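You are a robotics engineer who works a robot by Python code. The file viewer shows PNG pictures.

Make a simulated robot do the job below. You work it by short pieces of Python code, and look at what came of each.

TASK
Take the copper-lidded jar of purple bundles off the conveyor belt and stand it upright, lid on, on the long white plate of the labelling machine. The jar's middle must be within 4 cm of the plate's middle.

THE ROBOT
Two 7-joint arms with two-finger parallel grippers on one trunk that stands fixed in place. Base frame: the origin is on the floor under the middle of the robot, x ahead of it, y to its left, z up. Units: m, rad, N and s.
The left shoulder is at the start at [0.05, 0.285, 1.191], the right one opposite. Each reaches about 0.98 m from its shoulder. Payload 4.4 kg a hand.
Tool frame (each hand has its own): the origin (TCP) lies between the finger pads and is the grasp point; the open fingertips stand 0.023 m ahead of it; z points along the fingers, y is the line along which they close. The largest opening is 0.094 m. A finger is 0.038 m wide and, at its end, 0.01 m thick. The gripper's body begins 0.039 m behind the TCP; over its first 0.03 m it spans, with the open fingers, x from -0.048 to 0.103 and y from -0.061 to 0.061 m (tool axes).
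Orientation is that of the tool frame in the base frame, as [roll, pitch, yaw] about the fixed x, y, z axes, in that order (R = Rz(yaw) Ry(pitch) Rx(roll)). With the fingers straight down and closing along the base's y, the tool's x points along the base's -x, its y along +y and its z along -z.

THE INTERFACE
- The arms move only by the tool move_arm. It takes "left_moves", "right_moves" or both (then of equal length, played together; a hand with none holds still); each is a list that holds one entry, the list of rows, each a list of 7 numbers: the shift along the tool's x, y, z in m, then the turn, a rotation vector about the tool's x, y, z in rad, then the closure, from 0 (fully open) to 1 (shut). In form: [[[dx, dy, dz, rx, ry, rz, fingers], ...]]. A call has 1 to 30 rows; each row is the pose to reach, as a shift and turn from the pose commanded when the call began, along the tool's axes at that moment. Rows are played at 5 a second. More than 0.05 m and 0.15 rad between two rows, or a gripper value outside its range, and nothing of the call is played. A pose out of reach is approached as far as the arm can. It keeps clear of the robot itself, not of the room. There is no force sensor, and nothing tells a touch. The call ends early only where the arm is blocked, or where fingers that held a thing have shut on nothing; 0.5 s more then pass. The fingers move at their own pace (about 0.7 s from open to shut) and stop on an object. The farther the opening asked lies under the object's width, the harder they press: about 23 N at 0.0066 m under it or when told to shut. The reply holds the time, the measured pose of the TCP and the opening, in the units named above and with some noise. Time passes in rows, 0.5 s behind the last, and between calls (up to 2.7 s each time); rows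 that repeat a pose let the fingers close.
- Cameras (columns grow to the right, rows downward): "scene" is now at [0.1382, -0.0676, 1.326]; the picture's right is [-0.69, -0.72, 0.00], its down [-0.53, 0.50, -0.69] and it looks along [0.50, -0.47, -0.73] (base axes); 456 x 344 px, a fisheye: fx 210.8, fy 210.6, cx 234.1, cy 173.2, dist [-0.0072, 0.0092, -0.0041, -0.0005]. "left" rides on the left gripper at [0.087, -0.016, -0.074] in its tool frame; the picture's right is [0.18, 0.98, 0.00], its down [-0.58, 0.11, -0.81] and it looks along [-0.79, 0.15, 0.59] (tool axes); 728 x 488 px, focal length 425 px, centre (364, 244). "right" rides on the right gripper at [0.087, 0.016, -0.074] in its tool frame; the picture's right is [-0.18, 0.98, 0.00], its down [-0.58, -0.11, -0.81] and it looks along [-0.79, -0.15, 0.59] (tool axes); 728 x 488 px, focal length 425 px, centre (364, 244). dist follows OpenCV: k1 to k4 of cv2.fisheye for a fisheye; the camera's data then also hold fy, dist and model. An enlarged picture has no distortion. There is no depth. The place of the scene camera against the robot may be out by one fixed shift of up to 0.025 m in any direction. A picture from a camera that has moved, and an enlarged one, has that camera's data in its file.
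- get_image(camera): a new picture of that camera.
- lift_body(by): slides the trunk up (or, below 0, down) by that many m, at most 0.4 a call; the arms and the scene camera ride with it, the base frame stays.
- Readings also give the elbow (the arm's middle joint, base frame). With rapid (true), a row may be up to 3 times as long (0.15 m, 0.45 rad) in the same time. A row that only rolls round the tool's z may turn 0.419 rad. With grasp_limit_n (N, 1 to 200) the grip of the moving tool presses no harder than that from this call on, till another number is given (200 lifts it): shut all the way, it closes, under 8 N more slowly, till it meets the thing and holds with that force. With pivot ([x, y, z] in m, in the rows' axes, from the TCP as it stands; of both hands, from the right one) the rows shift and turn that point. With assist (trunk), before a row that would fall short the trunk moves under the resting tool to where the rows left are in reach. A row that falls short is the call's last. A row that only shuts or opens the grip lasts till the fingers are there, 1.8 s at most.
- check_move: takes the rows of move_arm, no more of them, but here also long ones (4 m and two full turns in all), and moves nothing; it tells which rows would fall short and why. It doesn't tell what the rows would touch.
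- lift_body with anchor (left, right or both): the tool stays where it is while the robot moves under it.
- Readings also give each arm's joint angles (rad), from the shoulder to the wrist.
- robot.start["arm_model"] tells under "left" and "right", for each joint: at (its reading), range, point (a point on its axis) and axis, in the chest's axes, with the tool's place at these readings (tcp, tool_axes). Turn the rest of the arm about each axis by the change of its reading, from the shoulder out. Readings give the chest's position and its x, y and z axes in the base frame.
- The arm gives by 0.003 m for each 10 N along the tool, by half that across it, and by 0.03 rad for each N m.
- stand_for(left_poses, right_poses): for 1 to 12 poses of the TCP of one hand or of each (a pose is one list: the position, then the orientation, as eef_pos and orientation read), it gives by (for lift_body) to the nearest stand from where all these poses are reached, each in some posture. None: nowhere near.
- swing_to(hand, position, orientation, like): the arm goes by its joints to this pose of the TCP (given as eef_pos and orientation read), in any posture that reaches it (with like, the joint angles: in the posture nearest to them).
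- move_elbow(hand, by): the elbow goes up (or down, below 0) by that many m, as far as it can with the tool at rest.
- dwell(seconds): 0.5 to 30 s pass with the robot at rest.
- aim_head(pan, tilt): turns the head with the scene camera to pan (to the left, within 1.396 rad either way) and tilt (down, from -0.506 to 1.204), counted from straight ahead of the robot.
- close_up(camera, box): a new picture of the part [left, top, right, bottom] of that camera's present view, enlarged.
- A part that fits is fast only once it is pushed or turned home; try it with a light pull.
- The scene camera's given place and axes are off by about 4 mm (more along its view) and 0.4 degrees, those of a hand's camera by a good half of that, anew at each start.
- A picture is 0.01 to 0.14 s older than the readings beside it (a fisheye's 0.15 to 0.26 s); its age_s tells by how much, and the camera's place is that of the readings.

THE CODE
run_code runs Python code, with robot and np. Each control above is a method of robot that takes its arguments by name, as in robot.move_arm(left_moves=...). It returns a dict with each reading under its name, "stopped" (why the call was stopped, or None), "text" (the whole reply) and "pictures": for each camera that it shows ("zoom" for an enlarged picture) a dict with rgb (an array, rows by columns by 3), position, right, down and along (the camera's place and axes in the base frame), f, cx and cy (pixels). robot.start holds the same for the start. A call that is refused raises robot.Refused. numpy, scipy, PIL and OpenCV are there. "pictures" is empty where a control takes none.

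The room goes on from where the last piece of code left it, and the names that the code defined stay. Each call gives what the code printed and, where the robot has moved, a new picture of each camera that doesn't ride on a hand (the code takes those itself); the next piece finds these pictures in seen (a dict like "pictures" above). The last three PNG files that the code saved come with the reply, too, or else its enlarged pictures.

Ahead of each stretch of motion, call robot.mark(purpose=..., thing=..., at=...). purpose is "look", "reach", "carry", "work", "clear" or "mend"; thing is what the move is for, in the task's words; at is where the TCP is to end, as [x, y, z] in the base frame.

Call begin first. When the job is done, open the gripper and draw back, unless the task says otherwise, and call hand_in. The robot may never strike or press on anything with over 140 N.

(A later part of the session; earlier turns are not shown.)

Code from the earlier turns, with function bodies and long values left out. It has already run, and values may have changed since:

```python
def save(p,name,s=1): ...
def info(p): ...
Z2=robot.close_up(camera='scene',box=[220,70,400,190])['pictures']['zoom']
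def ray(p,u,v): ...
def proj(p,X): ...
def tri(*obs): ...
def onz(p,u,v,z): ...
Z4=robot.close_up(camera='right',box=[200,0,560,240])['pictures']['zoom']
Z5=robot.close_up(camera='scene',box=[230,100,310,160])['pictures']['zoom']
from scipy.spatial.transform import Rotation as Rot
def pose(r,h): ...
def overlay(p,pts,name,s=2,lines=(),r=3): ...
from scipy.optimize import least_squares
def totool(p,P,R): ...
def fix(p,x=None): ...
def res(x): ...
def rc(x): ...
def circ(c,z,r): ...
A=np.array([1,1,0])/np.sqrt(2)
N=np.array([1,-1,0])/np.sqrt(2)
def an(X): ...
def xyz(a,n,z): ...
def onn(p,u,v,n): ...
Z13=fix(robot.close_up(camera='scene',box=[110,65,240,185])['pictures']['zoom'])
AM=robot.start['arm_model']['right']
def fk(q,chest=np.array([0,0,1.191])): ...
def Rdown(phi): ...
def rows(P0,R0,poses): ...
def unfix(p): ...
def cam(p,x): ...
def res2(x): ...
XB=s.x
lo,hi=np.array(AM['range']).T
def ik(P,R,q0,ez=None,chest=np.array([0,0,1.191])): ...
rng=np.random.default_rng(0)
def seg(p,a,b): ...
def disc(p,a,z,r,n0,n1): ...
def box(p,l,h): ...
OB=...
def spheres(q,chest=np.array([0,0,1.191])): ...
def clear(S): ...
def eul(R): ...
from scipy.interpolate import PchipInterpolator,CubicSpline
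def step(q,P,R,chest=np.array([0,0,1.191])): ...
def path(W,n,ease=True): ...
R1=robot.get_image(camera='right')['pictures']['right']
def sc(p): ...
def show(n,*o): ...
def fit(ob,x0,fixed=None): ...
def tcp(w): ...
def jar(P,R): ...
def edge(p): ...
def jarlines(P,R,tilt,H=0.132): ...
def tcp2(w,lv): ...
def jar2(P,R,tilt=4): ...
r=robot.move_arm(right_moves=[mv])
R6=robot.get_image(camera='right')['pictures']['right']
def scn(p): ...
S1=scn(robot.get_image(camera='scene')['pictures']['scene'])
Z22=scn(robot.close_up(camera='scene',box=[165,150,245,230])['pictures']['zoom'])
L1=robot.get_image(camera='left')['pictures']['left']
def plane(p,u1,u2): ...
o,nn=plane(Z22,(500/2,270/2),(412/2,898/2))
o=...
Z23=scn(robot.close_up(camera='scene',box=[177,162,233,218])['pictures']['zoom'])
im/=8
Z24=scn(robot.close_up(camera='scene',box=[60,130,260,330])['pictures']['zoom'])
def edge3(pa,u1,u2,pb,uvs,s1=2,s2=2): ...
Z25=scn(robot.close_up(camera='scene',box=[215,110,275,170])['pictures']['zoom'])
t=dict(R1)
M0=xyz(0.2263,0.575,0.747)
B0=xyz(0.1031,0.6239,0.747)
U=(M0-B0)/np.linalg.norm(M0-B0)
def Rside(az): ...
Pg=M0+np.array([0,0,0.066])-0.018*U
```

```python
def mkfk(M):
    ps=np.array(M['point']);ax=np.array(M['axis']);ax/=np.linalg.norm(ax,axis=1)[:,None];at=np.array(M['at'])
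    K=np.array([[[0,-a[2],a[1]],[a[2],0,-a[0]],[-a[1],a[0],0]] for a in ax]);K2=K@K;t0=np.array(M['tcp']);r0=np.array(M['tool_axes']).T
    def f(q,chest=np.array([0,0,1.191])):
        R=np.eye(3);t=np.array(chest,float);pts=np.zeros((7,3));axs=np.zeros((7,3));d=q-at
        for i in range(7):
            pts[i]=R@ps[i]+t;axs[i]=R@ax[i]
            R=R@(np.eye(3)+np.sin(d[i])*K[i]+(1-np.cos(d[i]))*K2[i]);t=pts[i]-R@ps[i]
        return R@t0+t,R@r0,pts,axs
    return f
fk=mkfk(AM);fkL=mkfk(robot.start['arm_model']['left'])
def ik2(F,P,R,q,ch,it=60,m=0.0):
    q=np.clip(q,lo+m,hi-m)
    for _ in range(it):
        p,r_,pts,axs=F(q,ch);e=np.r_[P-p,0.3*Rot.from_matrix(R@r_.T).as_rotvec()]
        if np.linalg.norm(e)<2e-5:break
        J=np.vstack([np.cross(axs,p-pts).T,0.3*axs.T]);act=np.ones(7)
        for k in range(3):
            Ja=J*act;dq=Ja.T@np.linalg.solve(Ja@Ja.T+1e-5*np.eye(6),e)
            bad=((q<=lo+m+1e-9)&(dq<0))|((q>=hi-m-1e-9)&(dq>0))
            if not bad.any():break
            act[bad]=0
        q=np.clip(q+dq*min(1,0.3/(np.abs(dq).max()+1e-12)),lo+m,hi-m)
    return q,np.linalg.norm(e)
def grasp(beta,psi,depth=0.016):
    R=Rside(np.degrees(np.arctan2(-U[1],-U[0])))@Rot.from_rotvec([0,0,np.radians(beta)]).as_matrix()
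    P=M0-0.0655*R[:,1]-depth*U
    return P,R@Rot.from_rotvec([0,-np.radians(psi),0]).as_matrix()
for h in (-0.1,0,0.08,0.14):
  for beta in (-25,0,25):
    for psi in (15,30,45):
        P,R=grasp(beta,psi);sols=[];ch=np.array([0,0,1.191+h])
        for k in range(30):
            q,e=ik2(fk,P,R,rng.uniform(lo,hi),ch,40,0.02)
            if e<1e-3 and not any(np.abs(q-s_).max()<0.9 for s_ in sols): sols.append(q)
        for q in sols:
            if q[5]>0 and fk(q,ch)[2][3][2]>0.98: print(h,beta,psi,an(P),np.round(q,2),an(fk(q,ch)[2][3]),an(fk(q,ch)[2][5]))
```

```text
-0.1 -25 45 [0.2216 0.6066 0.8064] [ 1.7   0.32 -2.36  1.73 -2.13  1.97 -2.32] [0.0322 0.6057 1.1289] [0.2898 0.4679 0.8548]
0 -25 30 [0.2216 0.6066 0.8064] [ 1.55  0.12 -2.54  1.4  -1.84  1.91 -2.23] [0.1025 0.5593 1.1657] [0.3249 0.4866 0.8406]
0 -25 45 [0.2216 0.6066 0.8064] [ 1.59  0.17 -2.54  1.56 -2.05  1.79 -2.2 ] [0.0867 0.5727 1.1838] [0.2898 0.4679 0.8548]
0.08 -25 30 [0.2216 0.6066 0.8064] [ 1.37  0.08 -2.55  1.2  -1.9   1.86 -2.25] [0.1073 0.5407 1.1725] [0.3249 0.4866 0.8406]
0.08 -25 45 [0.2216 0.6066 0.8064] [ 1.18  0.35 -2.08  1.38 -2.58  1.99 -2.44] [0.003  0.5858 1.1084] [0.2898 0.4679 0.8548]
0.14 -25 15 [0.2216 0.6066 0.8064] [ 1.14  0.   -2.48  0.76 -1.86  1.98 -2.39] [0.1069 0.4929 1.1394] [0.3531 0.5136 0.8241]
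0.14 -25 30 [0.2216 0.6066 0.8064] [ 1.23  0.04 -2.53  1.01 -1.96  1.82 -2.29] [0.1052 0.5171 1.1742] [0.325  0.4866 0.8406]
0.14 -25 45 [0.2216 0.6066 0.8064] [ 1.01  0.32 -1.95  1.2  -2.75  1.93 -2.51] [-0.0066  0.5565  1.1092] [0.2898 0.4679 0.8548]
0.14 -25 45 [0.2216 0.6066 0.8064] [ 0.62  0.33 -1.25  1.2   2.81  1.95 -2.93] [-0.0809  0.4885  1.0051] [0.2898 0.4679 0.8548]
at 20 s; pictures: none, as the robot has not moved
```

```python
print('leg',an(tri((sc(Z13),501/2,751/2),(R1,1025/2,162/2))[0]),an(tri((sc(Z13),485/2,786/2),(R1,1047/2,107/2))[0]),an(tri((sc(Z13),435/2,785/2),(R1,1105/2,113/2))[0]))
print('box corners',[an(tri((Z24,a[0]/2,a[1]/2),(L1,*b))[0]) for a,b in [((442,144),(325,116)),((330,303),(516,0))]])
for n in (0.53,0.57,0.61): print('reg knob top',an(onn(Z22,323/2,678/2,n)))
def house(p):
    d1=(p[:,0]-0.002)*0.905-(p[:,1]-0.486)*0.425
    d=np.stack([d1,0.486-p[:,1],p[:,2]-0.90,p[:,1]-0.73,p[:,0]-0.11],1)
    return np.linalg.norm(np.maximum(np.stack([np.maximum(d[:,0],d[:,4]),d[:,1],d[:,2],d[:,3]],1),0),axis=1)
OB['house']=house
OB['leg']=lambda p:box(p,(.30,.675,0),(.35,.72,.77))
OB['conv']=lambda p:box(p,(-.6,.715,.70),(1.0,.9,.787))
OB['rod']=lambda p:seg(p,(.41,.57,.847),(.41,.66,.847))-.016
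OB['block']=lambda p:box(p,(.358,.63,.835),(.43,.675,.895))
OB['ctrl']=lambda p:box(p,(.5,.35,.6),(.9,.62,.95))
OB['deck']=lambda p:box(p,(-.7,.465,0),(.178,.9,.678))
def best(P,R,ch,q):
    def f(q):
        p,r_,_,_=fk(q,ch);m=np.minimum(q-lo,hi-q)
        return np.r_[10*(p-P),3*Rot.from_matrix(r_@R.T).as_rotvec(),0.02*np.exp(-m/0.1)]
    s=least_squares(f,q);return s.x,np.minimum(s.x-lo,hi-s.x).min(),np.linalg.norm(s.fun[:6])
for h in (0,0.07):
  for beta in (-35,-45,-55):
    for psi in (10,20,30):
        P,R=grasp(beta,psi);ch=np.array([0,0,1.191+h]);o=[]
        for PP in (P,P-0.08*R[:,2]):
            q,m,e=best(PP,R,ch,np.array([1.55,.12,-2.5,1.4,-1.84,1.91,-2.23]));o.append((np.round(q,2).tolist(),round(m,2),round(e,3),clear(spheres(q,ch))[0]))
        print(h,beta,psi,o[0],o[1][1:])
```

```text
leg [0.3325 0.7235 0.7462] [0.332  0.6855 0.7486] [0.3669 0.6846 0.7498]
box corners [array([0.5289, 0.584 , 0.8615]), array([0.534 , 0.377 , 0.8525])]
reg knob top [0.2112 0.53   0.707 ]
reg knob top [0.2269 0.57   0.645 ]
reg knob top [0.2427 0.61   0.583 ]
0 -35 10 ([1.47, 0.06, -2.58, 1.13, -1.57, 2.04, -2.46], np.float64(-0.04), np.float64(0.003), (-0.002, 'rod', 'wrist')) (np.float64(-0.08), np.float64(0.006), (-0.023, 'rod', 'body'))
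0 -35 20 ([1.5, 0.11, -2.51, 1.25, -1.72, 1.97, -2.44], np.float64(0.04), np.float64(0.001), (0.015, 'rod', 'wrist')) (np.float64(0.01), np.float64(0.001), (0.006, 'rod', 'body'))
0 -35 30 ([1.52, 0.18, -2.45, 1.37, -1.88, 1.9, -2.42], np.float64(0.1), np.float64(0.0), (0.038, 'rod', 'wrist')) (np.float64(0.08), np.float64(0.0), (0.036, 'rod', 'body'))
0 -45 10 ([1.45, 0.06, -2.57, 1.08, -1.58, 2.03, -2.65], np.float64(-0.03), np.float64(0.002), (-0.008, 'rod', 'wrist')) (np.float64(-0.07), np.float64(0.005), (-0.037, 'rod', 'body'))
0 -45 20 ([1.48, 0.13, -2.48, 1.21, -1.72, 1.95, -2.62], np.float64(0.06), np.float64(0.0), (0.002, 'rod', 'wrist')) (np.float64(0.03), np.float64(0.001), (-0.013, 'rod', 'body'))
0 -45 30 ([1.5, 0.2, -2.41, 1.33, -1.86, 1.87, -2.61], np.float64(0.14), np.float64(0.0), (0.022, 'rod', 'wrist')) (np.float64(0.12), np.float64(0.0), (0.017, 'rod', 'body'))
0 -55 10 ([1.43, 0.06, -2.55, 1.02, -1.59, 2.02, -2.85], np.float64(-0.02), np.float64(0.002), (-0.011, 'rod', 'wrist')) (np.float64(-0.06), np.float64(0.005), (-0.036, 'rod', 'body'))
0 -55 20 ([1.46, 0.13, -2.46, 1.15, -1.7, 1.93, -2.81], np.float64(0.08), np.float64(0.0), (-0.008, 'rod', 'wrist')) (np.float64(0.05), np.float64(0.001), (-0.029, 'rod', 'body'))
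0 -55 30 ([1.48, 0.21, -2.38, 1.28, -1.82, 1.84, -2.79], np.float64(0.17), np.float64(0.0), (0.008, 'rod', 'wrist')) (np.float64(0.14), np.float64(0.0), (-0.0, 'rod', 'body'))
0.07 -35 10 ([1.3, 0.02, -2.55, 0.91, -1.67, 2.03, -2.51], np.float64(-0.02), np.float64(0.002), (-0.002, 'rod', 'wrist')) (np.float64(-0.07), np.float64(0.005), (-0.023, 'rod', 'body'))
0.07 -35 20 ([1.33, 0.09, -2.48, 1.06, -1.82, 1.95, -2.47], np.float64(0.06), np.float64(0.0), (0.015, 'rod', 'wrist')) (np.float64(0.02), np.float64(0.001), (0.006, 'rod', 'body'))
0.07 -35 30 ([1.35, 0.16, -2.41, 1.2, -1.98, 1.88, -2.45], np.float64(0.13), np.float64(0.0), (0.038, 'rod', 'wrist')) (np.float64(0.1), np.float64(0.0), (0.036, 'rod', 'body'))
0.07 -45 10 ([1.27, 0.02, -2.53, 0.85, -1.68, 2.01, -2.72], np.float64(-0.0), np.float64(0.001), (-0.008, 'rod', 'wrist')) (np.float64(-0.05), np.float64(0.004), (-0.037, 'rod', 'body'))
0.07 -45 20 ([1.31, 0.1, -2.45, 1.01, -1.81, 1.92, -2.67], np.float64(0.09), np.float64(0.0), (0.002, 'rod', 'wrist')) (np.float64(0.05), np.float64(0.0), (-0.013, 'rod', 'body'))
0.07 -45 30 ([1.34, 0.17, -2.37, 1.16, -1.95, 1.84, -2.63], np.float64(0.17), np.float64(0.0), (0.022, 'rod', 'wrist')) (np.float64(0.13), np.float64(0.0), (0.017, 'rod', 'body'))
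0.07 -55 10 ([1.24, 0.02, -2.51, 0.78, -1.69, 2.0, -2.92], np.float64(0.01), np.float64(0.001), (-0.011, 'rod', 'wrist')) (np.float64(-0.05), np.float64(0.011), (-0.036, 'rod', 'body'))
0.07 -55 20 ([1.29, 0.1, -2.42, 0.95, -1.79, 1.9, -2.86], np.float64(0.11), np.float64(0.0), (-0.008, 'rod', 'wrist')) (np.float64(0.07), np.float64(0.0), (-0.029, 'rod', 'body'))
0.07 -55 30 ([1.32, 0.18, -2.35, 1.1, -1.9, 1.8, -2.82], np.float64(0.19), np.float64(0.0), (0.008, 'rod', 'wrist')) (np.float64(0.17), np.float64(0.0), (-0.0, 'rod', 'body'))
at 20 s; pictures: none, as the robot has not moved
```

```python
OB['leg']=lambda p:box(p,(.33,.68,0),(.37,.725,.75))
OB['ctrl']=lambda p:box(p,(.525,.37,.6),(.95,.66,.90))
OB['reg']=lambda p:box(p,(.18,.5,.4),(.25,.66,.68))
OB.pop('lefthand',None)
def lying(p):
    X=p[:,:1]*A+p[:,1:2]*N+p[:,2:]*np.array([0,0,1]);t=(X-B0)@U;rr=np.linalg.norm(X-B0-t[:,None]*U,axis=1)
    return np.hypot(np.maximum(rr-.068,0),np.maximum(np.maximum(-t,t-0.155),0))
OB['jar']=lying
def spheresL(q,chest=np.array([0,0,1.191])):
    P,R,pts,_=fkL(q,chest);S=[]
    for t in np.linspace(0,1,8): S.append((pts[1]+t*(pts[3]-pts[1]),.06,'upper'))
    for t in np.linspace(0,1,12): S.append((pts[3]+t*(pts[5]-pts[3]),.055-.013*t,'fore'))
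    S.append((pts[5],.05,'wrist'))
    for y in (-.035,0,.035):
        for z in (-.07,-.1): S.append((P+R@np.array([0,y,z]),.04,'body'))
    for y in (-.02,.02):
        for z in (-.03,.005): S.append((P+R@np.array([0,y,z]),.021,'finger'))
    S.append((P+R@np.array([.095,-.018,-.082]),.03,'cam'))
    return S
from scipy.spatial.transform import Slerp
def ease(n,k=0.7):
    t=np.arange(1,n+1)/n;return (1-k)*t+k*(3*t**2-2*t**3)
def curve(Ps,Rs,gs,n,k=0.7):
    Ps=np.array(Ps);RR_=Rot.from_matrix(np.array(Rs));ang=(RR_[:-1].inv()*RR_[1:]).magnitude()
    d=np.r_[0,np.cumsum(np.hypot(np.linalg.norm(np.diff(Ps,axis=0),axis=1),0.2*ang))];d/=d[-1]
    t=np.clip(ease(n,k),0,1)
    return list(zip(PchipInterpolator(d,Ps)(t),Slerp(d,RR_)(t).as_matrix(),np.interp(t,d,gs)))
LP,LR=pose(r,'left');qL=np.array(r['left_joint angles'])
Pg,Rgl=grasp(0,12,0.012);Ppre=Pg-0.10*Rgl[:,2]
mid=Slerp([0,1],Rot.from_matrix([LR,Rgl]))(0.62).as_matrix()
posesL=curve([LP,xyz(0.32,0.48,0.95),Ppre],[LR,mid,Rgl],[0,0.35,0.6],20)
q=qL.copy()
for P,R,g in posesL+[(Pg,Rgl,0)]:
    q,e=ik2(fkL,P,R,q,np.array([0,0,1.191]));print(an(P),np.round(q,2),round(e,4),an(fkL(q)[2][3]),clear(spheresL(q))[:2])
print(robot.check_move(left_moves=[rows(LP,LR,posesL+[(Pg,Rgl,0.8)])])['text'])
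```

```text
[0.39   0.4418 1.1588] [ 1.46  0.11 -1.1   1.46  1.41 -1.98  1.29] 0.0 [0.5514 0.1105 1.1537] [(0.216, 'post', 'finger'), (0.26, 'ctrl', 'finger')]
[0.3855 0.4428 1.1485] [ 1.43  0.11 -1.09  1.48  1.4  -1.94  1.29] 0.0 [0.5525 0.1073 1.1418] [(0.209, 'post', 'finger'), (0.252, 'ctrl', 'finger')]
[0.3799 0.4443 1.1354] [ 1.39  0.12 -1.08  1.5   1.4  -1.89  1.29] 0.0 [0.5535 0.1029 1.1263] [(0.201, 'post', 'finger'), (0.242, 'ctrl', 'finger')]
[0.3735 0.4463 1.1197] [ 1.35  0.13 -1.06  1.53  1.39 -1.83  1.29] 0.0 [0.5539 0.0973 1.1077] [(0.193, 'post', 'finger'), (0.231, 'ctrl', 'finger')]
[0.3666 0.4489 1.1017] [ 1.29  0.14 -1.05  1.55  1.38 -1.76  1.28] 0.0 [0.5533 0.0903 1.0863] [(0.183, 'post', 'finger'), (0.219, 'ctrl', 'finger')]
[0.3593 0.4521 1.0819] [ 1.23  0.15 -1.04  1.58  1.36 -1.68  1.26] 0.0 [0.5512 0.082  1.0627] [(0.174, 'post', 'finger'), (0.208, 'ctrl', 'finger')]
[0.3519 0.4558 1.0605] [ 1.17  0.16 -1.02  1.59  1.35 -1.59  1.22] 0.0 [0.5471 0.0726 1.0373] [(0.165, 'post', 'finger'), (0.198, 'ctrl', 'finger')]
[0.3446 0.4602 1.038 ] [ 1.1   0.17 -1.    1.6   1.34 -1.5   1.18] 0.0 [0.5406 0.0622 1.011 ] [(0.157, 'post', 'finger'), (0.179, 'ctrl', 'body')]
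[0.3375 0.465  1.0147] [ 1.03  0.17 -0.99  1.6   1.34 -1.4   1.12] 0.0 [0.5316 0.0515 0.9845] [(0.151, 'post', 'finger'), (0.158, 'ctrl', 'body')]
[0.3307 0.4702 0.9909] [ 0.95  0.17 -0.97  1.59  1.35 -1.31  1.04] 0.0 [0.5198 0.0409 0.9588] [(0.138, 'ctrl', 'body'), (0.143, 'rod', 'finger')]
[0.3244 0.4758 0.9672] [ 0.88  0.16 -0.95  1.57  1.38 -1.23  0.95] 0.0 [0.5054 0.0311 0.9345] [(0.119, 'ctrl', 'body'), (0.126, 'rod', 'finger')]
[0.3185 0.4816 0.9437] [ 0.81  0.14 -0.92  1.53  1.42 -1.15  0.84] 0.0 [0.4888 0.0231 0.9125] [(0.1, 'ctrl', 'fore'), (0.112, 'rod', 'finger')]
[0.3135 0.4878 0.9209] [ 0.75  0.12 -0.9   1.48  1.48 -1.09  0.71] 0.0 [0.4706 0.0175 0.8936] [(0.077, 'ctrl', 'fore'), (0.097, 'rod', 'body')]
[0.3094 0.4942 0.8991] [ 0.7   0.09 -0.87  1.42  1.55 -1.06  0.58] 0.0 [0.4513 0.0148 0.8778] [(0.06, 'ctrl', 'wrist'), (0.079, 'rod', 'body')]
[0.3061 0.5007 0.8788] [ 0.65  0.06 -0.83  1.35  1.62 -1.04  0.44] 0.0 [0.4318 0.0152 0.8655] [(0.045, 'ctrl', 'wrist'), (0.067, 'rod', 'body')]
[0.3035 0.5069 0.8603] [ 0.62  0.02 -0.8   1.27  1.69 -1.05  0.3 ] 0.0 [0.4133 0.0183 0.8568] [(0.041, 'ctrl', 'wrist'), (0.059, 'jar', 'finger')]
[0.3016 0.5125 0.844 ] [ 0.59 -0.02 -0.77  1.2   1.76 -1.06  0.18] 0.0 [0.3969 0.0234 0.8515] [(0.041, 'ctrl', 'wrist'), (0.049, 'jar', 'finger')]
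[0.3001 0.5174 0.8304] [ 0.58 -0.05 -0.73  1.12  1.81 -1.09  0.08] 0.0 [0.3835 0.0297 0.849 ] [(0.041, 'ctrl', 'wrist'), (0.043, 'jar', 'finger')]
[0.2991 0.5213 0.8197] [ 0.57 -0.08 -0.71  1.06  1.85 -1.12  0.01] 0.0 [0.3736 0.0359 0.8485] [(0.04, 'jar', 'finger'), (0.041, 'ctrl', 'wrist')]
[0.2984 0.524  0.8125] [ 0.57 -0.1  -0.69  1.01  1.88 -1.14 -0.05] 0.0 [0.3673 0.0409 0.849 ] [(0.037, 'jar', 'finger'), (0.042, 'ctrl', 'wrist')]
[0.2151 0.5794 0.8125] [ 0.61 -0.27 -0.73  0.84  1.85 -1.05 -0.11] 0.0 [0.3193 0.0948 0.8717] [(-0.021, 'jar', 'finger'), (0.04, 'rod', 'wrist')]
every row is in reach
at 20 s; pictures: scene
```

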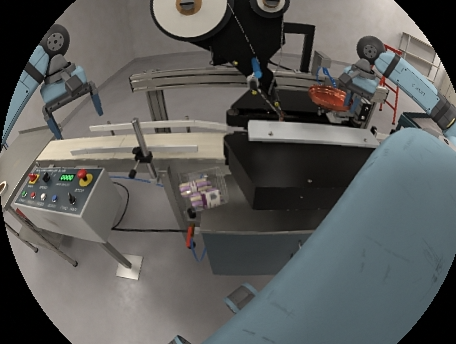

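```python
posesL=curve([LP,xyz(0.315,0.485,0.95),Ppre],[LR,mid,Rgl],[0,0.45,0.76],20)
robot.mark(purpose='mend',thing='fallen jar of purple bundles',at=Pg.tolist())
r=robot.move_arm(left_moves=[rows(LP,LR,posesL)]);print(r['text'])
LP,LR=posesL[-1][:2]
Pm,Rm=pose(r,'left');print(an(Pm),an(LP),Rot.from_matrix(LR.T@Rm).as_rotvec(),an(r['left_elbow']))
L2=robot.get_image(camera='left')['pictures']['left']
def ring(C,u,R_,n=80):
    e1=np.cross(u,[0,0,1.]) if abs(u[2])<0.9 else np.cross(u,[1.,0,0]);e1/=np.linalg.norm(e1);e2=np.cross(u,e1)
    return [C+R_*(np.cos(t)*e1+np.sin(t)*e2) for t in np.linspace(0,2*np.pi,n)]
overlay(L2,[],'l2.png',2,[ring(M0,U,.068)])
Z26=scn(robot.close_up(camera='scene',box=[135,145,245,235])['pictures']['zoom']);overlay(Z26,[Pm],'z26.png',2,[ring(M0,U,.068),ring(B0,U,.067)])
```

```text
time_s: 24.3
left_eef_pos: [0.5786, -0.1616, 0.8122]
left_orientation: [-1.57, 0.002, 2.94]
left_gripper_width: 0.0231
left_joint angles: [0.6, -0.068, -0.773, 1.019, 1.963, -1.093, -0.066]
left_elbow: [0.2987, 0.2436, 0.8526]
right_eef_pos: [0.2539, -0.6238, 1.1055]
right_orientation: [3.07, -0.006, 1.609]
right_gripper_width: 0.0123
right_joint angles: [1.735, 2.103, -1.445, 2.229, -1.473, 1.761, -1.475]
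right_elbow: [-0.1461, -0.6585, 1.1616]
left joints allow a turn about the tool's z of: [2.967, -3.316]
trunk travel left (down, up): [-0.27, 0.294]
chest position: [0.0005, -0.0011, 1.191]
chest axes: [[1.0, 0.0, 0.0], [0.0, 1.0, 0.0], [0.0, 0.0, 1.0]]
head pan, tilt: [-0.763, 0.815]
[0.2949 0.5234 0.8122] [0.2984 0.524  0.8125] [0.0007998  0.00347937 0.00199861] [0.3835 0.039  0.8526]
at 24 s; pictures: scene, l2.png, z26.png
```

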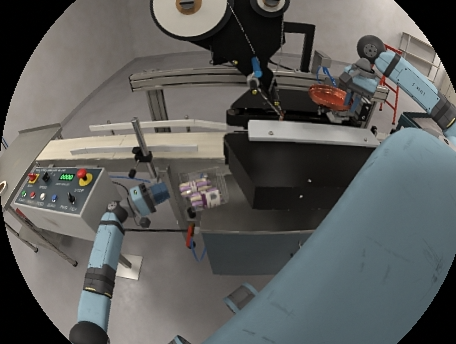

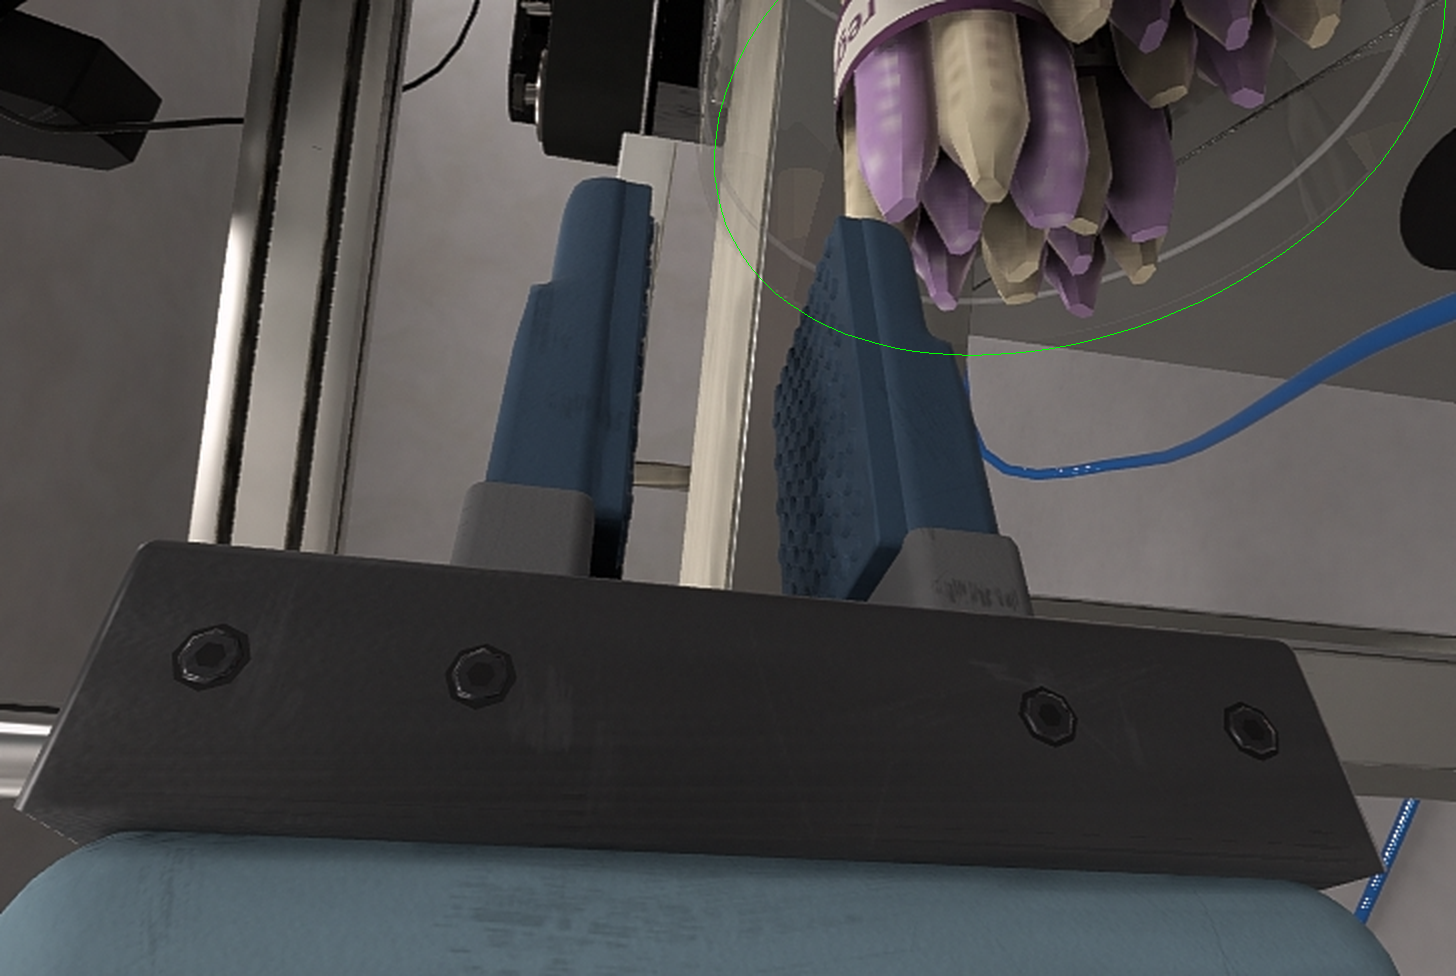

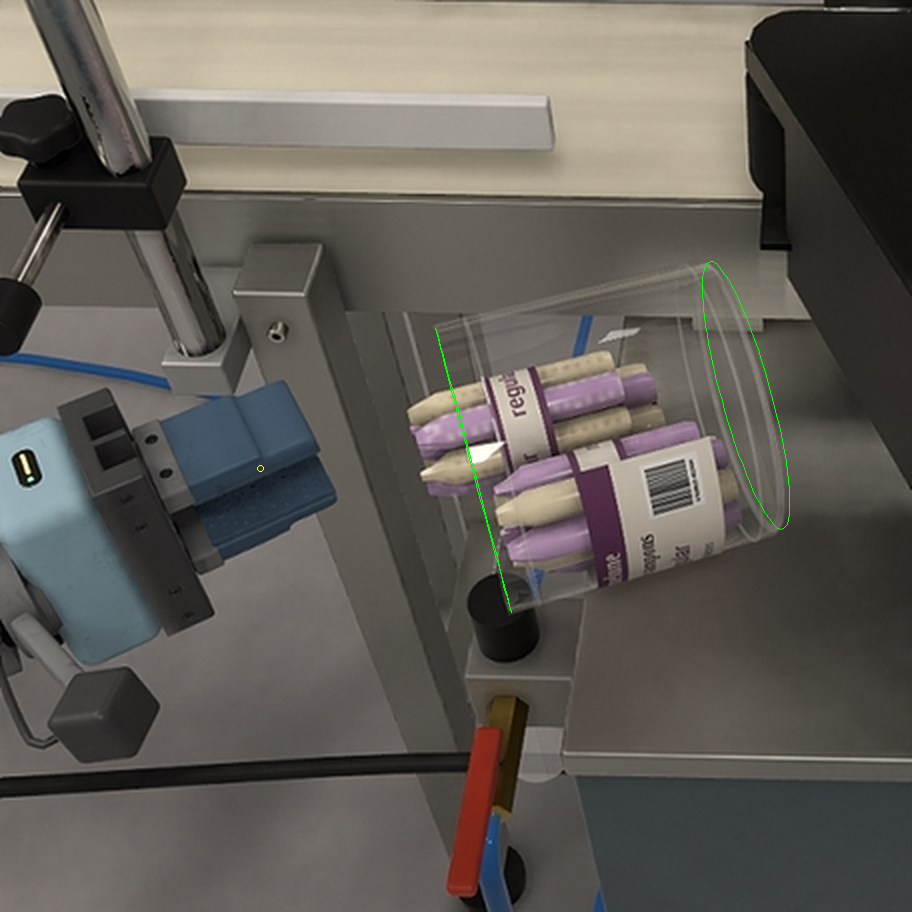

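```python
def avg(camera,box,n=6):
    p=robot.close_up(camera=camera,box=box)['pictures']['zoom'];im=p['rgb'].astype(float)
    for k in range(n-1): im+=robot.close_up(camera=camera,box=box)['pictures']['zoom']['rgb']
    p=dict(p);p['f32']=im/n;p['rgb']=(im/n).astype(np.uint8);return p
Z27=avg('left',[330,0,728,266]);Z27['rgb']=np.clip((Z27['f32']-30)*2.6,0,255).astype(np.uint8);save(Z27,'z27.png',2)
Z28=avg('left',[335,0,475,180]);Z28['rgb']=np.clip((Z28['f32']-30)*2.2,0,255).astype(np.uint8);save(Z28,'z28.png',2)
print(an(tri((Z23,120/3,788/3),(L2,990/2,188/2))[0]),tri((Z23,120/3,788/3),(L2,990/2,188/2))[1])
print(an(tri((Z23,105/3,672/3),(L2,897/2,212/2))[0]),tri((Z23,105/3,672/3),(L2,897/2,212/2))[1])
```

```text
[0.2418 0.5549 0.7669] [0.0015228870597112352, 0.001522887059711292]
[0.244  0.5661 0.78  ] [0.0010527812171429887, 0.0010527812171429668]
at 24 s; pictures: z27.png, z28.png
```

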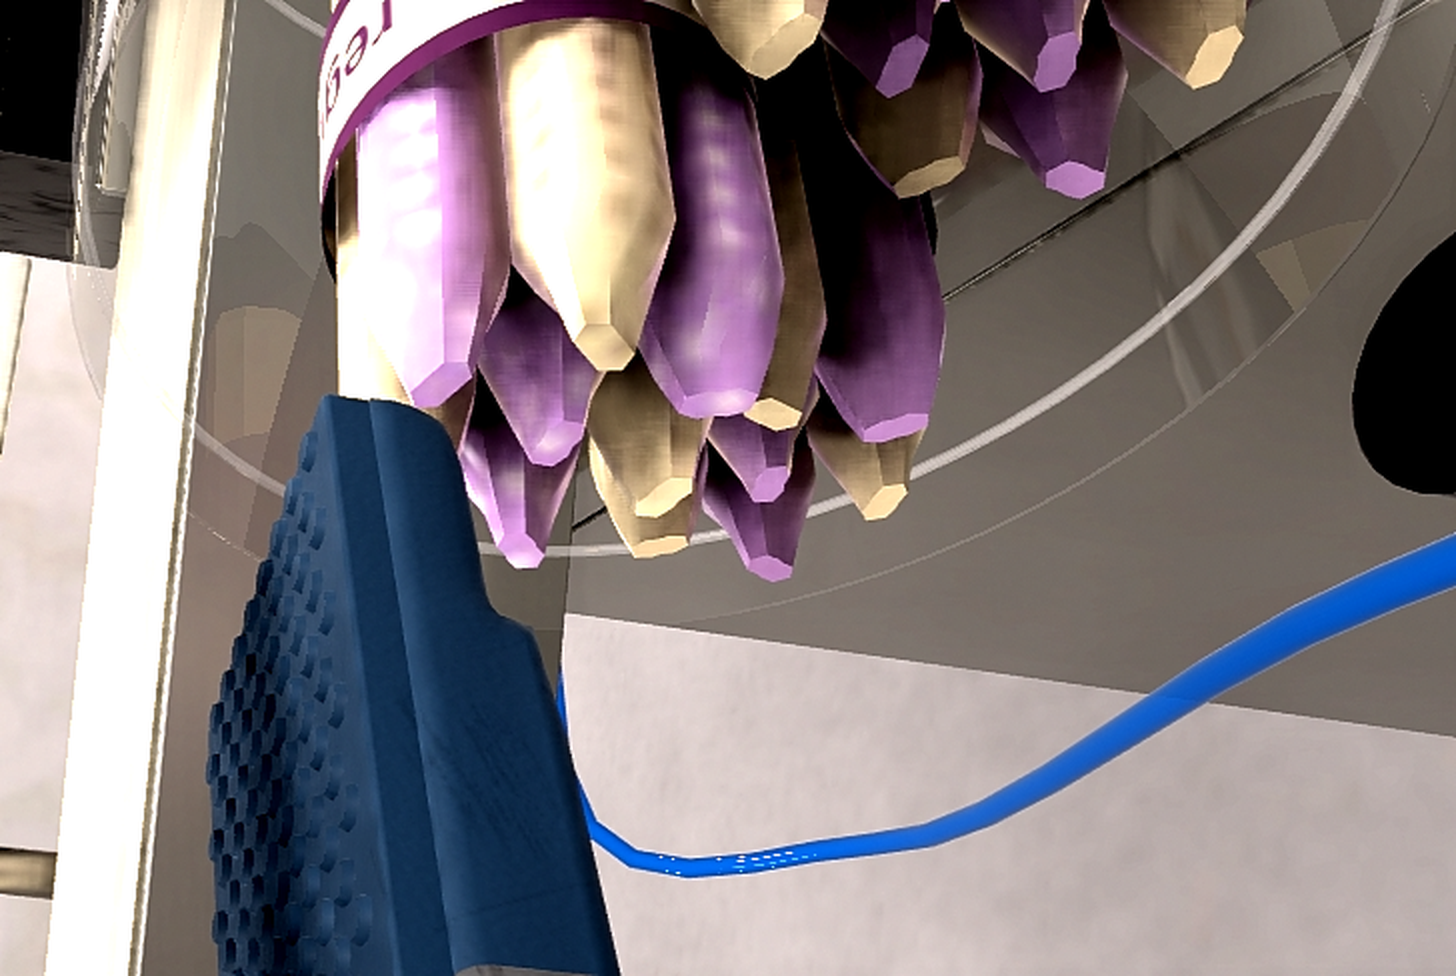

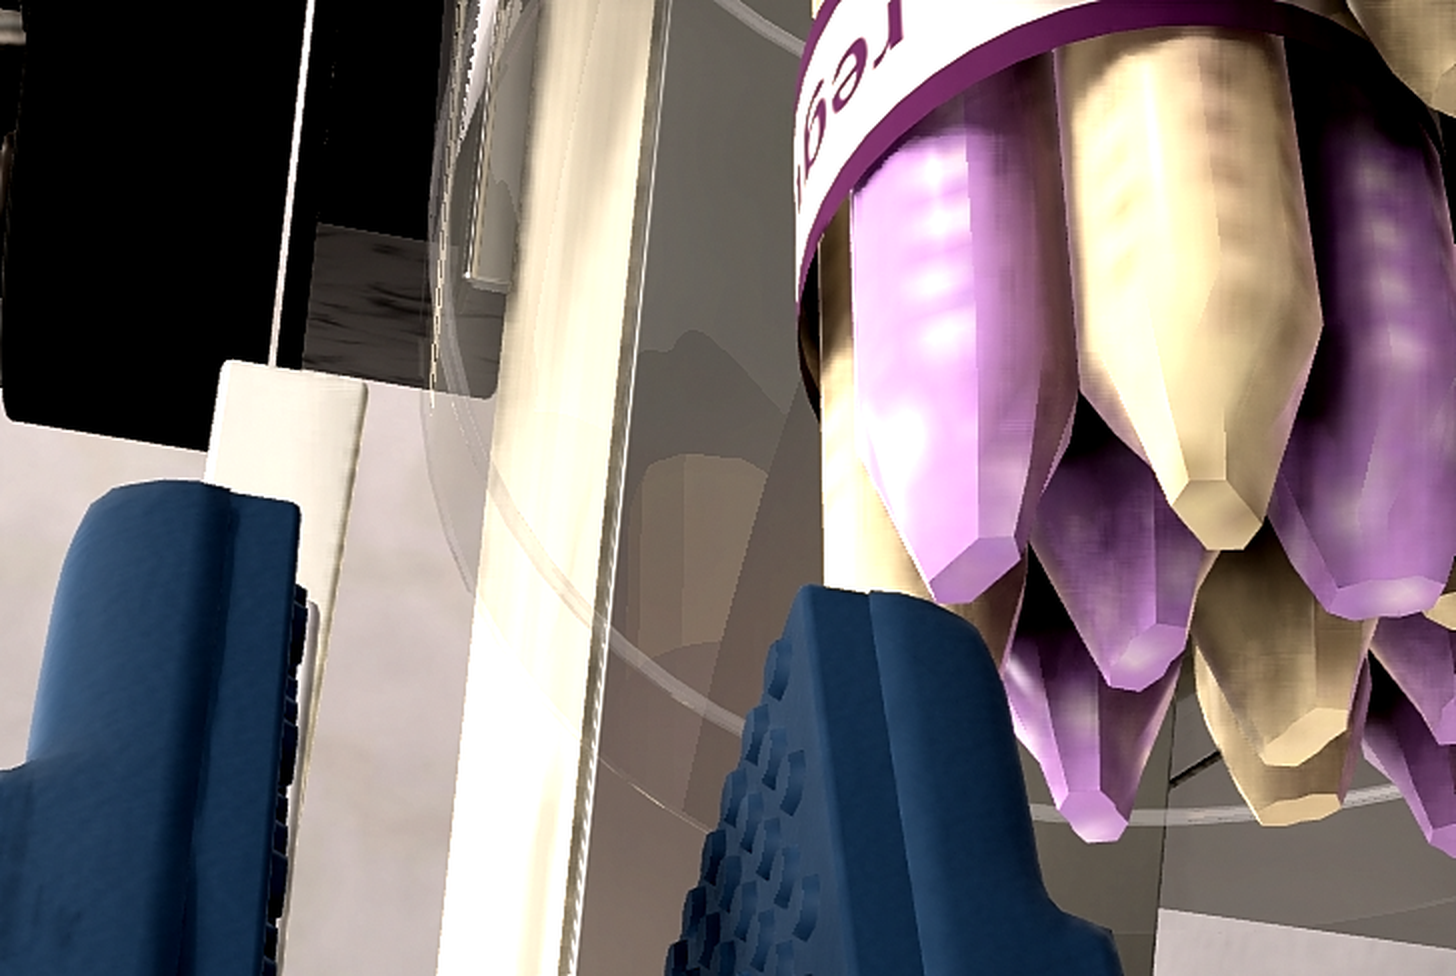

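```python
rimL=[(Z28,np.array(u)/2) for u in [(422,440),(432,520),(470,625),(600,765),(700,825),(430,250),(450,150)]]+[(Z27,np.array(u)/2) for u in [(720,612),(850,577),(1000,518),(1130,447),(1260,355),(1360,252),(1420,152)]]
def fr(x):
    C=x[:3];u=np.array([np.cos(x[3]),np.sin(x[3]),0]);Rr=x[4];out=[]
    for p,uv in rimL:
        o,d=ray(p,*uv);X=o+d*((C-o)@u)/(d@u);out.append((np.linalg.norm(X-C)-Rr)/0.0005)
    Zs=fix(Z23,np.r_[x[5:8],0,0,0]);pr=proj(Zs,np.array(ring(C,u,Rr,400)))*3
    out+=list((pr[pr[:,1].argmin()]-[160,322])/5)+list((pr[pr[:,1].argmax()]-[398,1217])/5)
    out+=list(x[5:8]/0.003)+[(x[3]-np.arctan2(U[1],U[0]))/0.02,(Rr-0.067)/0.001]
    return out
s=least_squares(fr,np.r_[M0,np.arctan2(U[1],U[0]),0.067,0,0,0],diff_step=1e-4,x_scale=0.01);print(an(s.x[:3]),np.degrees(s.x[3]),s.x[4:],np.round(s.fun,1))
M1=s.x[:3];U1=np.array([np.cos(s.x[3]),np.sin(s.x[3]),0]);RJ=s.x[4]
print('top of wall',M1[2]+RJ,'hand z',Pm[2])
o,d=ray(Z28,795/2,250/2);X=o+d*((M1-0.02*U1-o)@U1)/(d@U1);print('band top',an(X))
o,d=ray(Z28,822/2,500/2);X=o+d*((M1-o)@U1)/(d@U1);print('piece top',an(X))
w=r['left_gripper_width']/2
fl_=[[Pm+Rm@np.array([x,sg*y,z]) for x,y,z in ((.019,w,-.03),(.019,w,.023),(-.019,w,.023),(-.019,w,-.03))] for sg in (-1,1)]
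fl_+=[[Pm+Rm@np.array([x,sg*y,z]) for x,y,z in ((.019,w,.023),(.019,w+.01,.023),(.019,w+.01,0))] for sg in (-1,1)]
overlay(L2,[],'l2.png',2,[ring(M1,U1,RJ)]+fl_)
info(totool(L2,Pm,Rm))
```

```text
[0.2269 0.5653 0.753 ] 65.59586744170966 [ 0.0675757  -0.00122112  0.0046639  -0.00230789] [-1.   0.5  2.2  1.5  0.3 -1.7 -0.9  0.  -1.8 -1.7 -0.8  1.5  1.9  0.4
  1.1 -0.2 -1.3  0.5 -0.4  1.6 -0.8 -0.9  0.6]
top of wall 0.820570911778384 hand z 0.8122
band top [0.2122 0.5831 0.79  ]
piece top [0.2328 0.5809 0.7864]
{'position': [0.0866, -0.0173, -0.0741], 'right': [0.1831, 0.983, 0.0032], 'down': [-0.5812, 0.1109, -0.8062], 'along': [-0.7929, 0.1459, 0.5917], 'f': 424.7, 'cx': 364.0, 'cy': 244.0, 'age_s': 0.039}
at 24 s; pictures: l2.png
```

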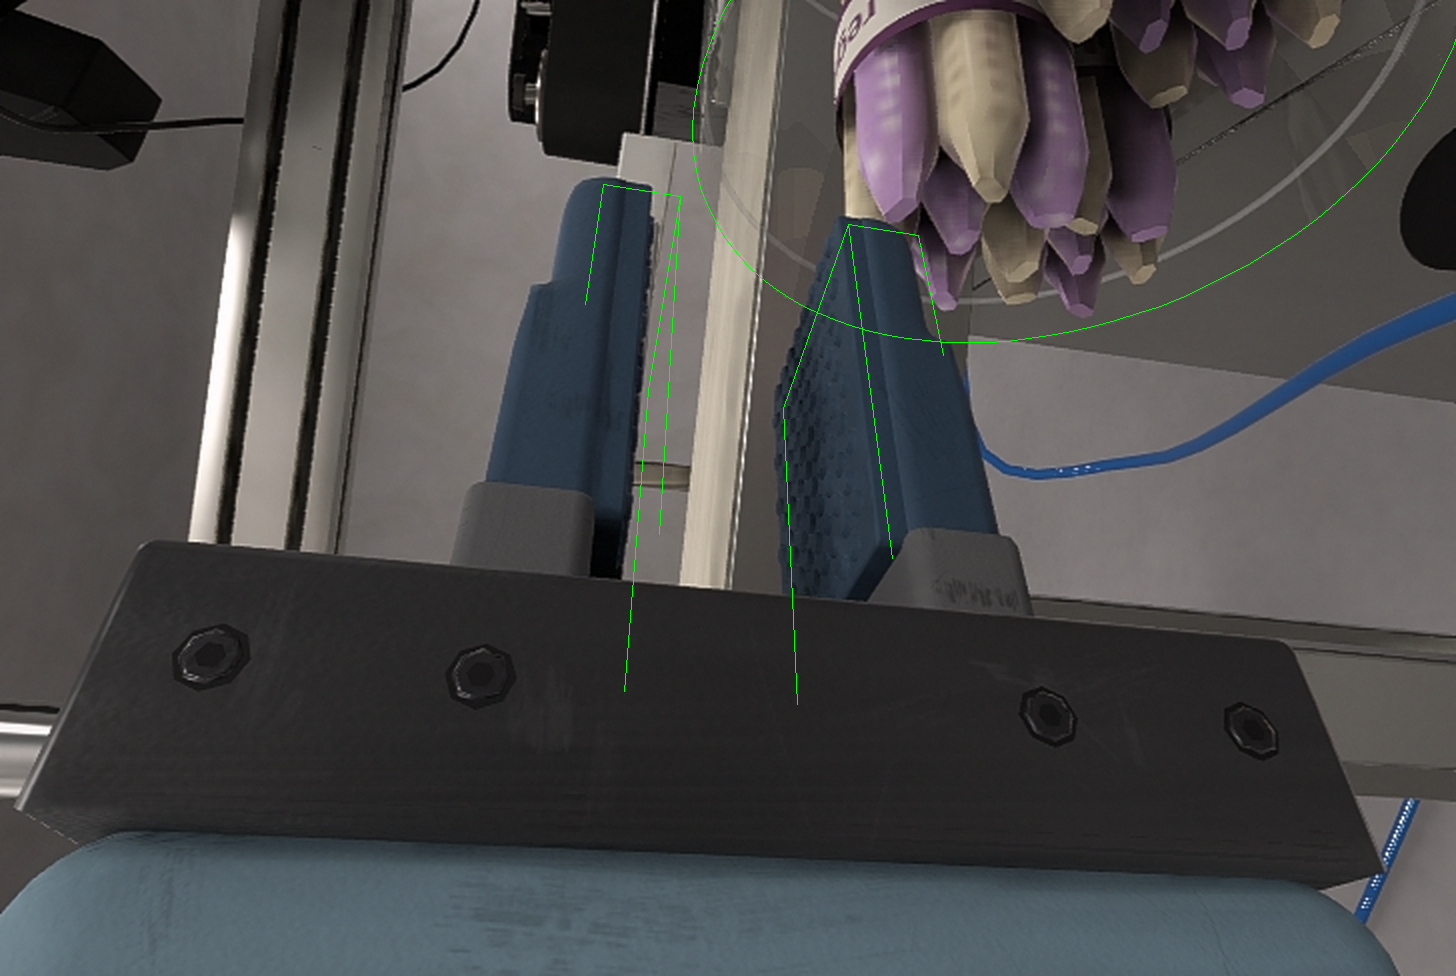

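```python
M0=M1+0.001*N;M0[2]=0.750;U=U1;B0=M0-0.131*U
LP,LR=Pm,Rgl
Pg=M0-0.014*U;Pg[2]=0.8165
Pg=Pg-0.001*Rgl[:,0]
Pn=Pg+0.046*U
poses=curve([LP,Pn],[LR,LR],[0.76,0.76],6)
r=robot.move_arm(left_moves=[rows(LP,LR,poses)]);LP=Pn
Pm,Rm=pose(r,'left');print(r['stopped'],an(Pm),an(LP),Rot.from_matrix(LR.T@Rm).as_rotvec(),r['left_joint angles'])
L3=avg('left',[230,0,680,300],4);L3['rgb']=np.clip((L3['f32']-25)*2.2,0,255).astype(np.uint8)
overlay(L3,[],'l3.png',2,[ring(M1,U1,RJ)])
Z29=scn(robot.close_up(camera='scene',box=[155,150,240,230])['pictures']['zoom']);save(Z29,'z29.png',2)
```

```text
None [0.2593 0.5574 0.8184] [0.2574 0.5559 0.8165] [ 7.96325992e-04  3.47857362e-03 -1.38504076e-06] [0.628, -0.162, -0.778, 0.927, 1.939, -1.061, -0.086]
at 26 s; pictures: scene, l3.png, z29.png
```

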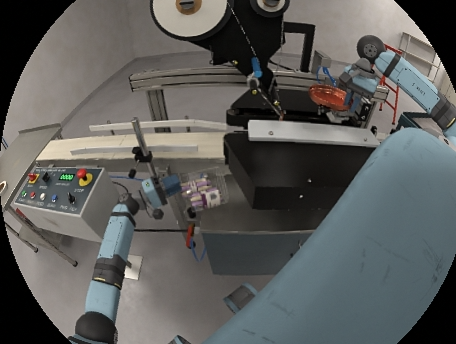

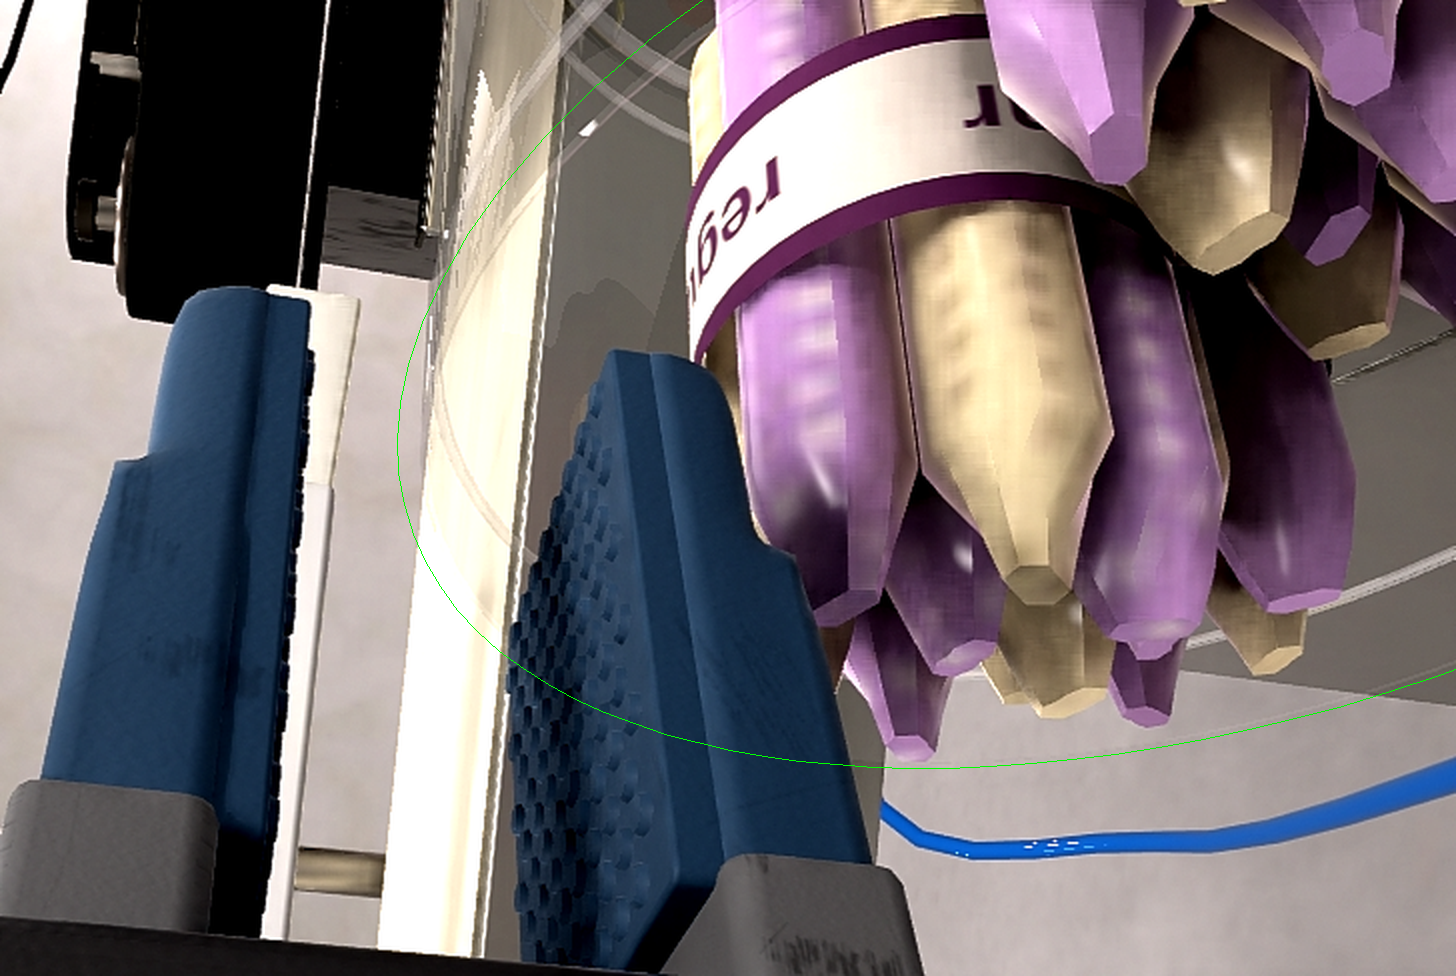

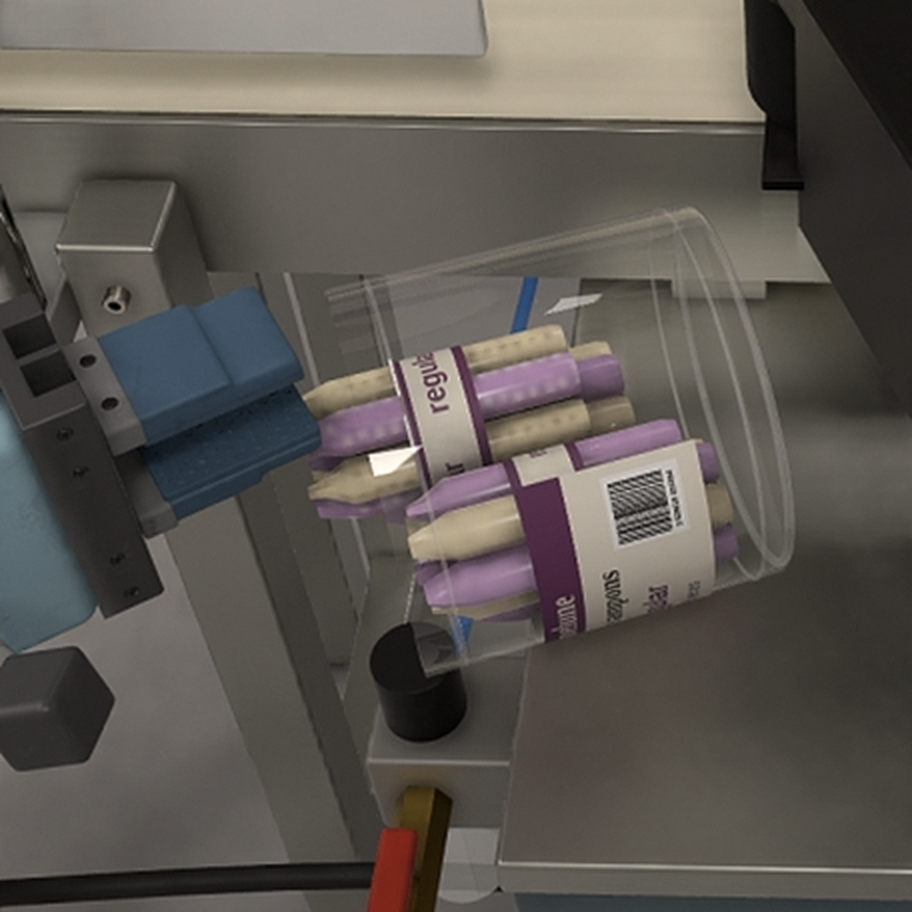

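```python
LP=Pm
Pg=LP-0.048*U+np.array([0,0,-0.003])
ts=[0.03,0.12,0.3,0.52,0.74,0.9,1.0];zs=[0.7,1,1,1,1,1,1]
poses=[(LP-0.048*t*U+np.array([0,0,-0.003*z]),LR,0.76) for t,z in zip(ts,zs)]
poses+=[(Pg,LR,1.0)]
r=robot.move_arm(left_moves=[rows(LP,LR,poses)]);LP=Pg
Pm,Rm=pose(r,'left');print(r['stopped'],an(Pm),an(LP),Rot.from_matrix(LR.T@Rm).as_rotvec(),r['left_joint angles'],r['left_gripper_width'])
L4=avg('left',[0,0,728,488],2);L4['rgb']=np.clip((L4['f32']-20)*1.7,0,255).astype(np.uint8);save(L4,'l4.png',2)
Z30=scn(robot.close_up(camera='scene',box=[155,150,240,230])['pictures']['zoom']);save(Z30,'z30.png',2)
```

```text
None [0.2143 0.5717 0.8148] [0.2144 0.5743 0.8154] [ 7.96325992e-04  3.47857362e-03 -1.38504076e-06] [0.616, -0.237, -0.791, 0.88, 1.908, -1.019, -0.105] 0.0062
at 28 s; pictures: scene, l4.png, z30.png
```

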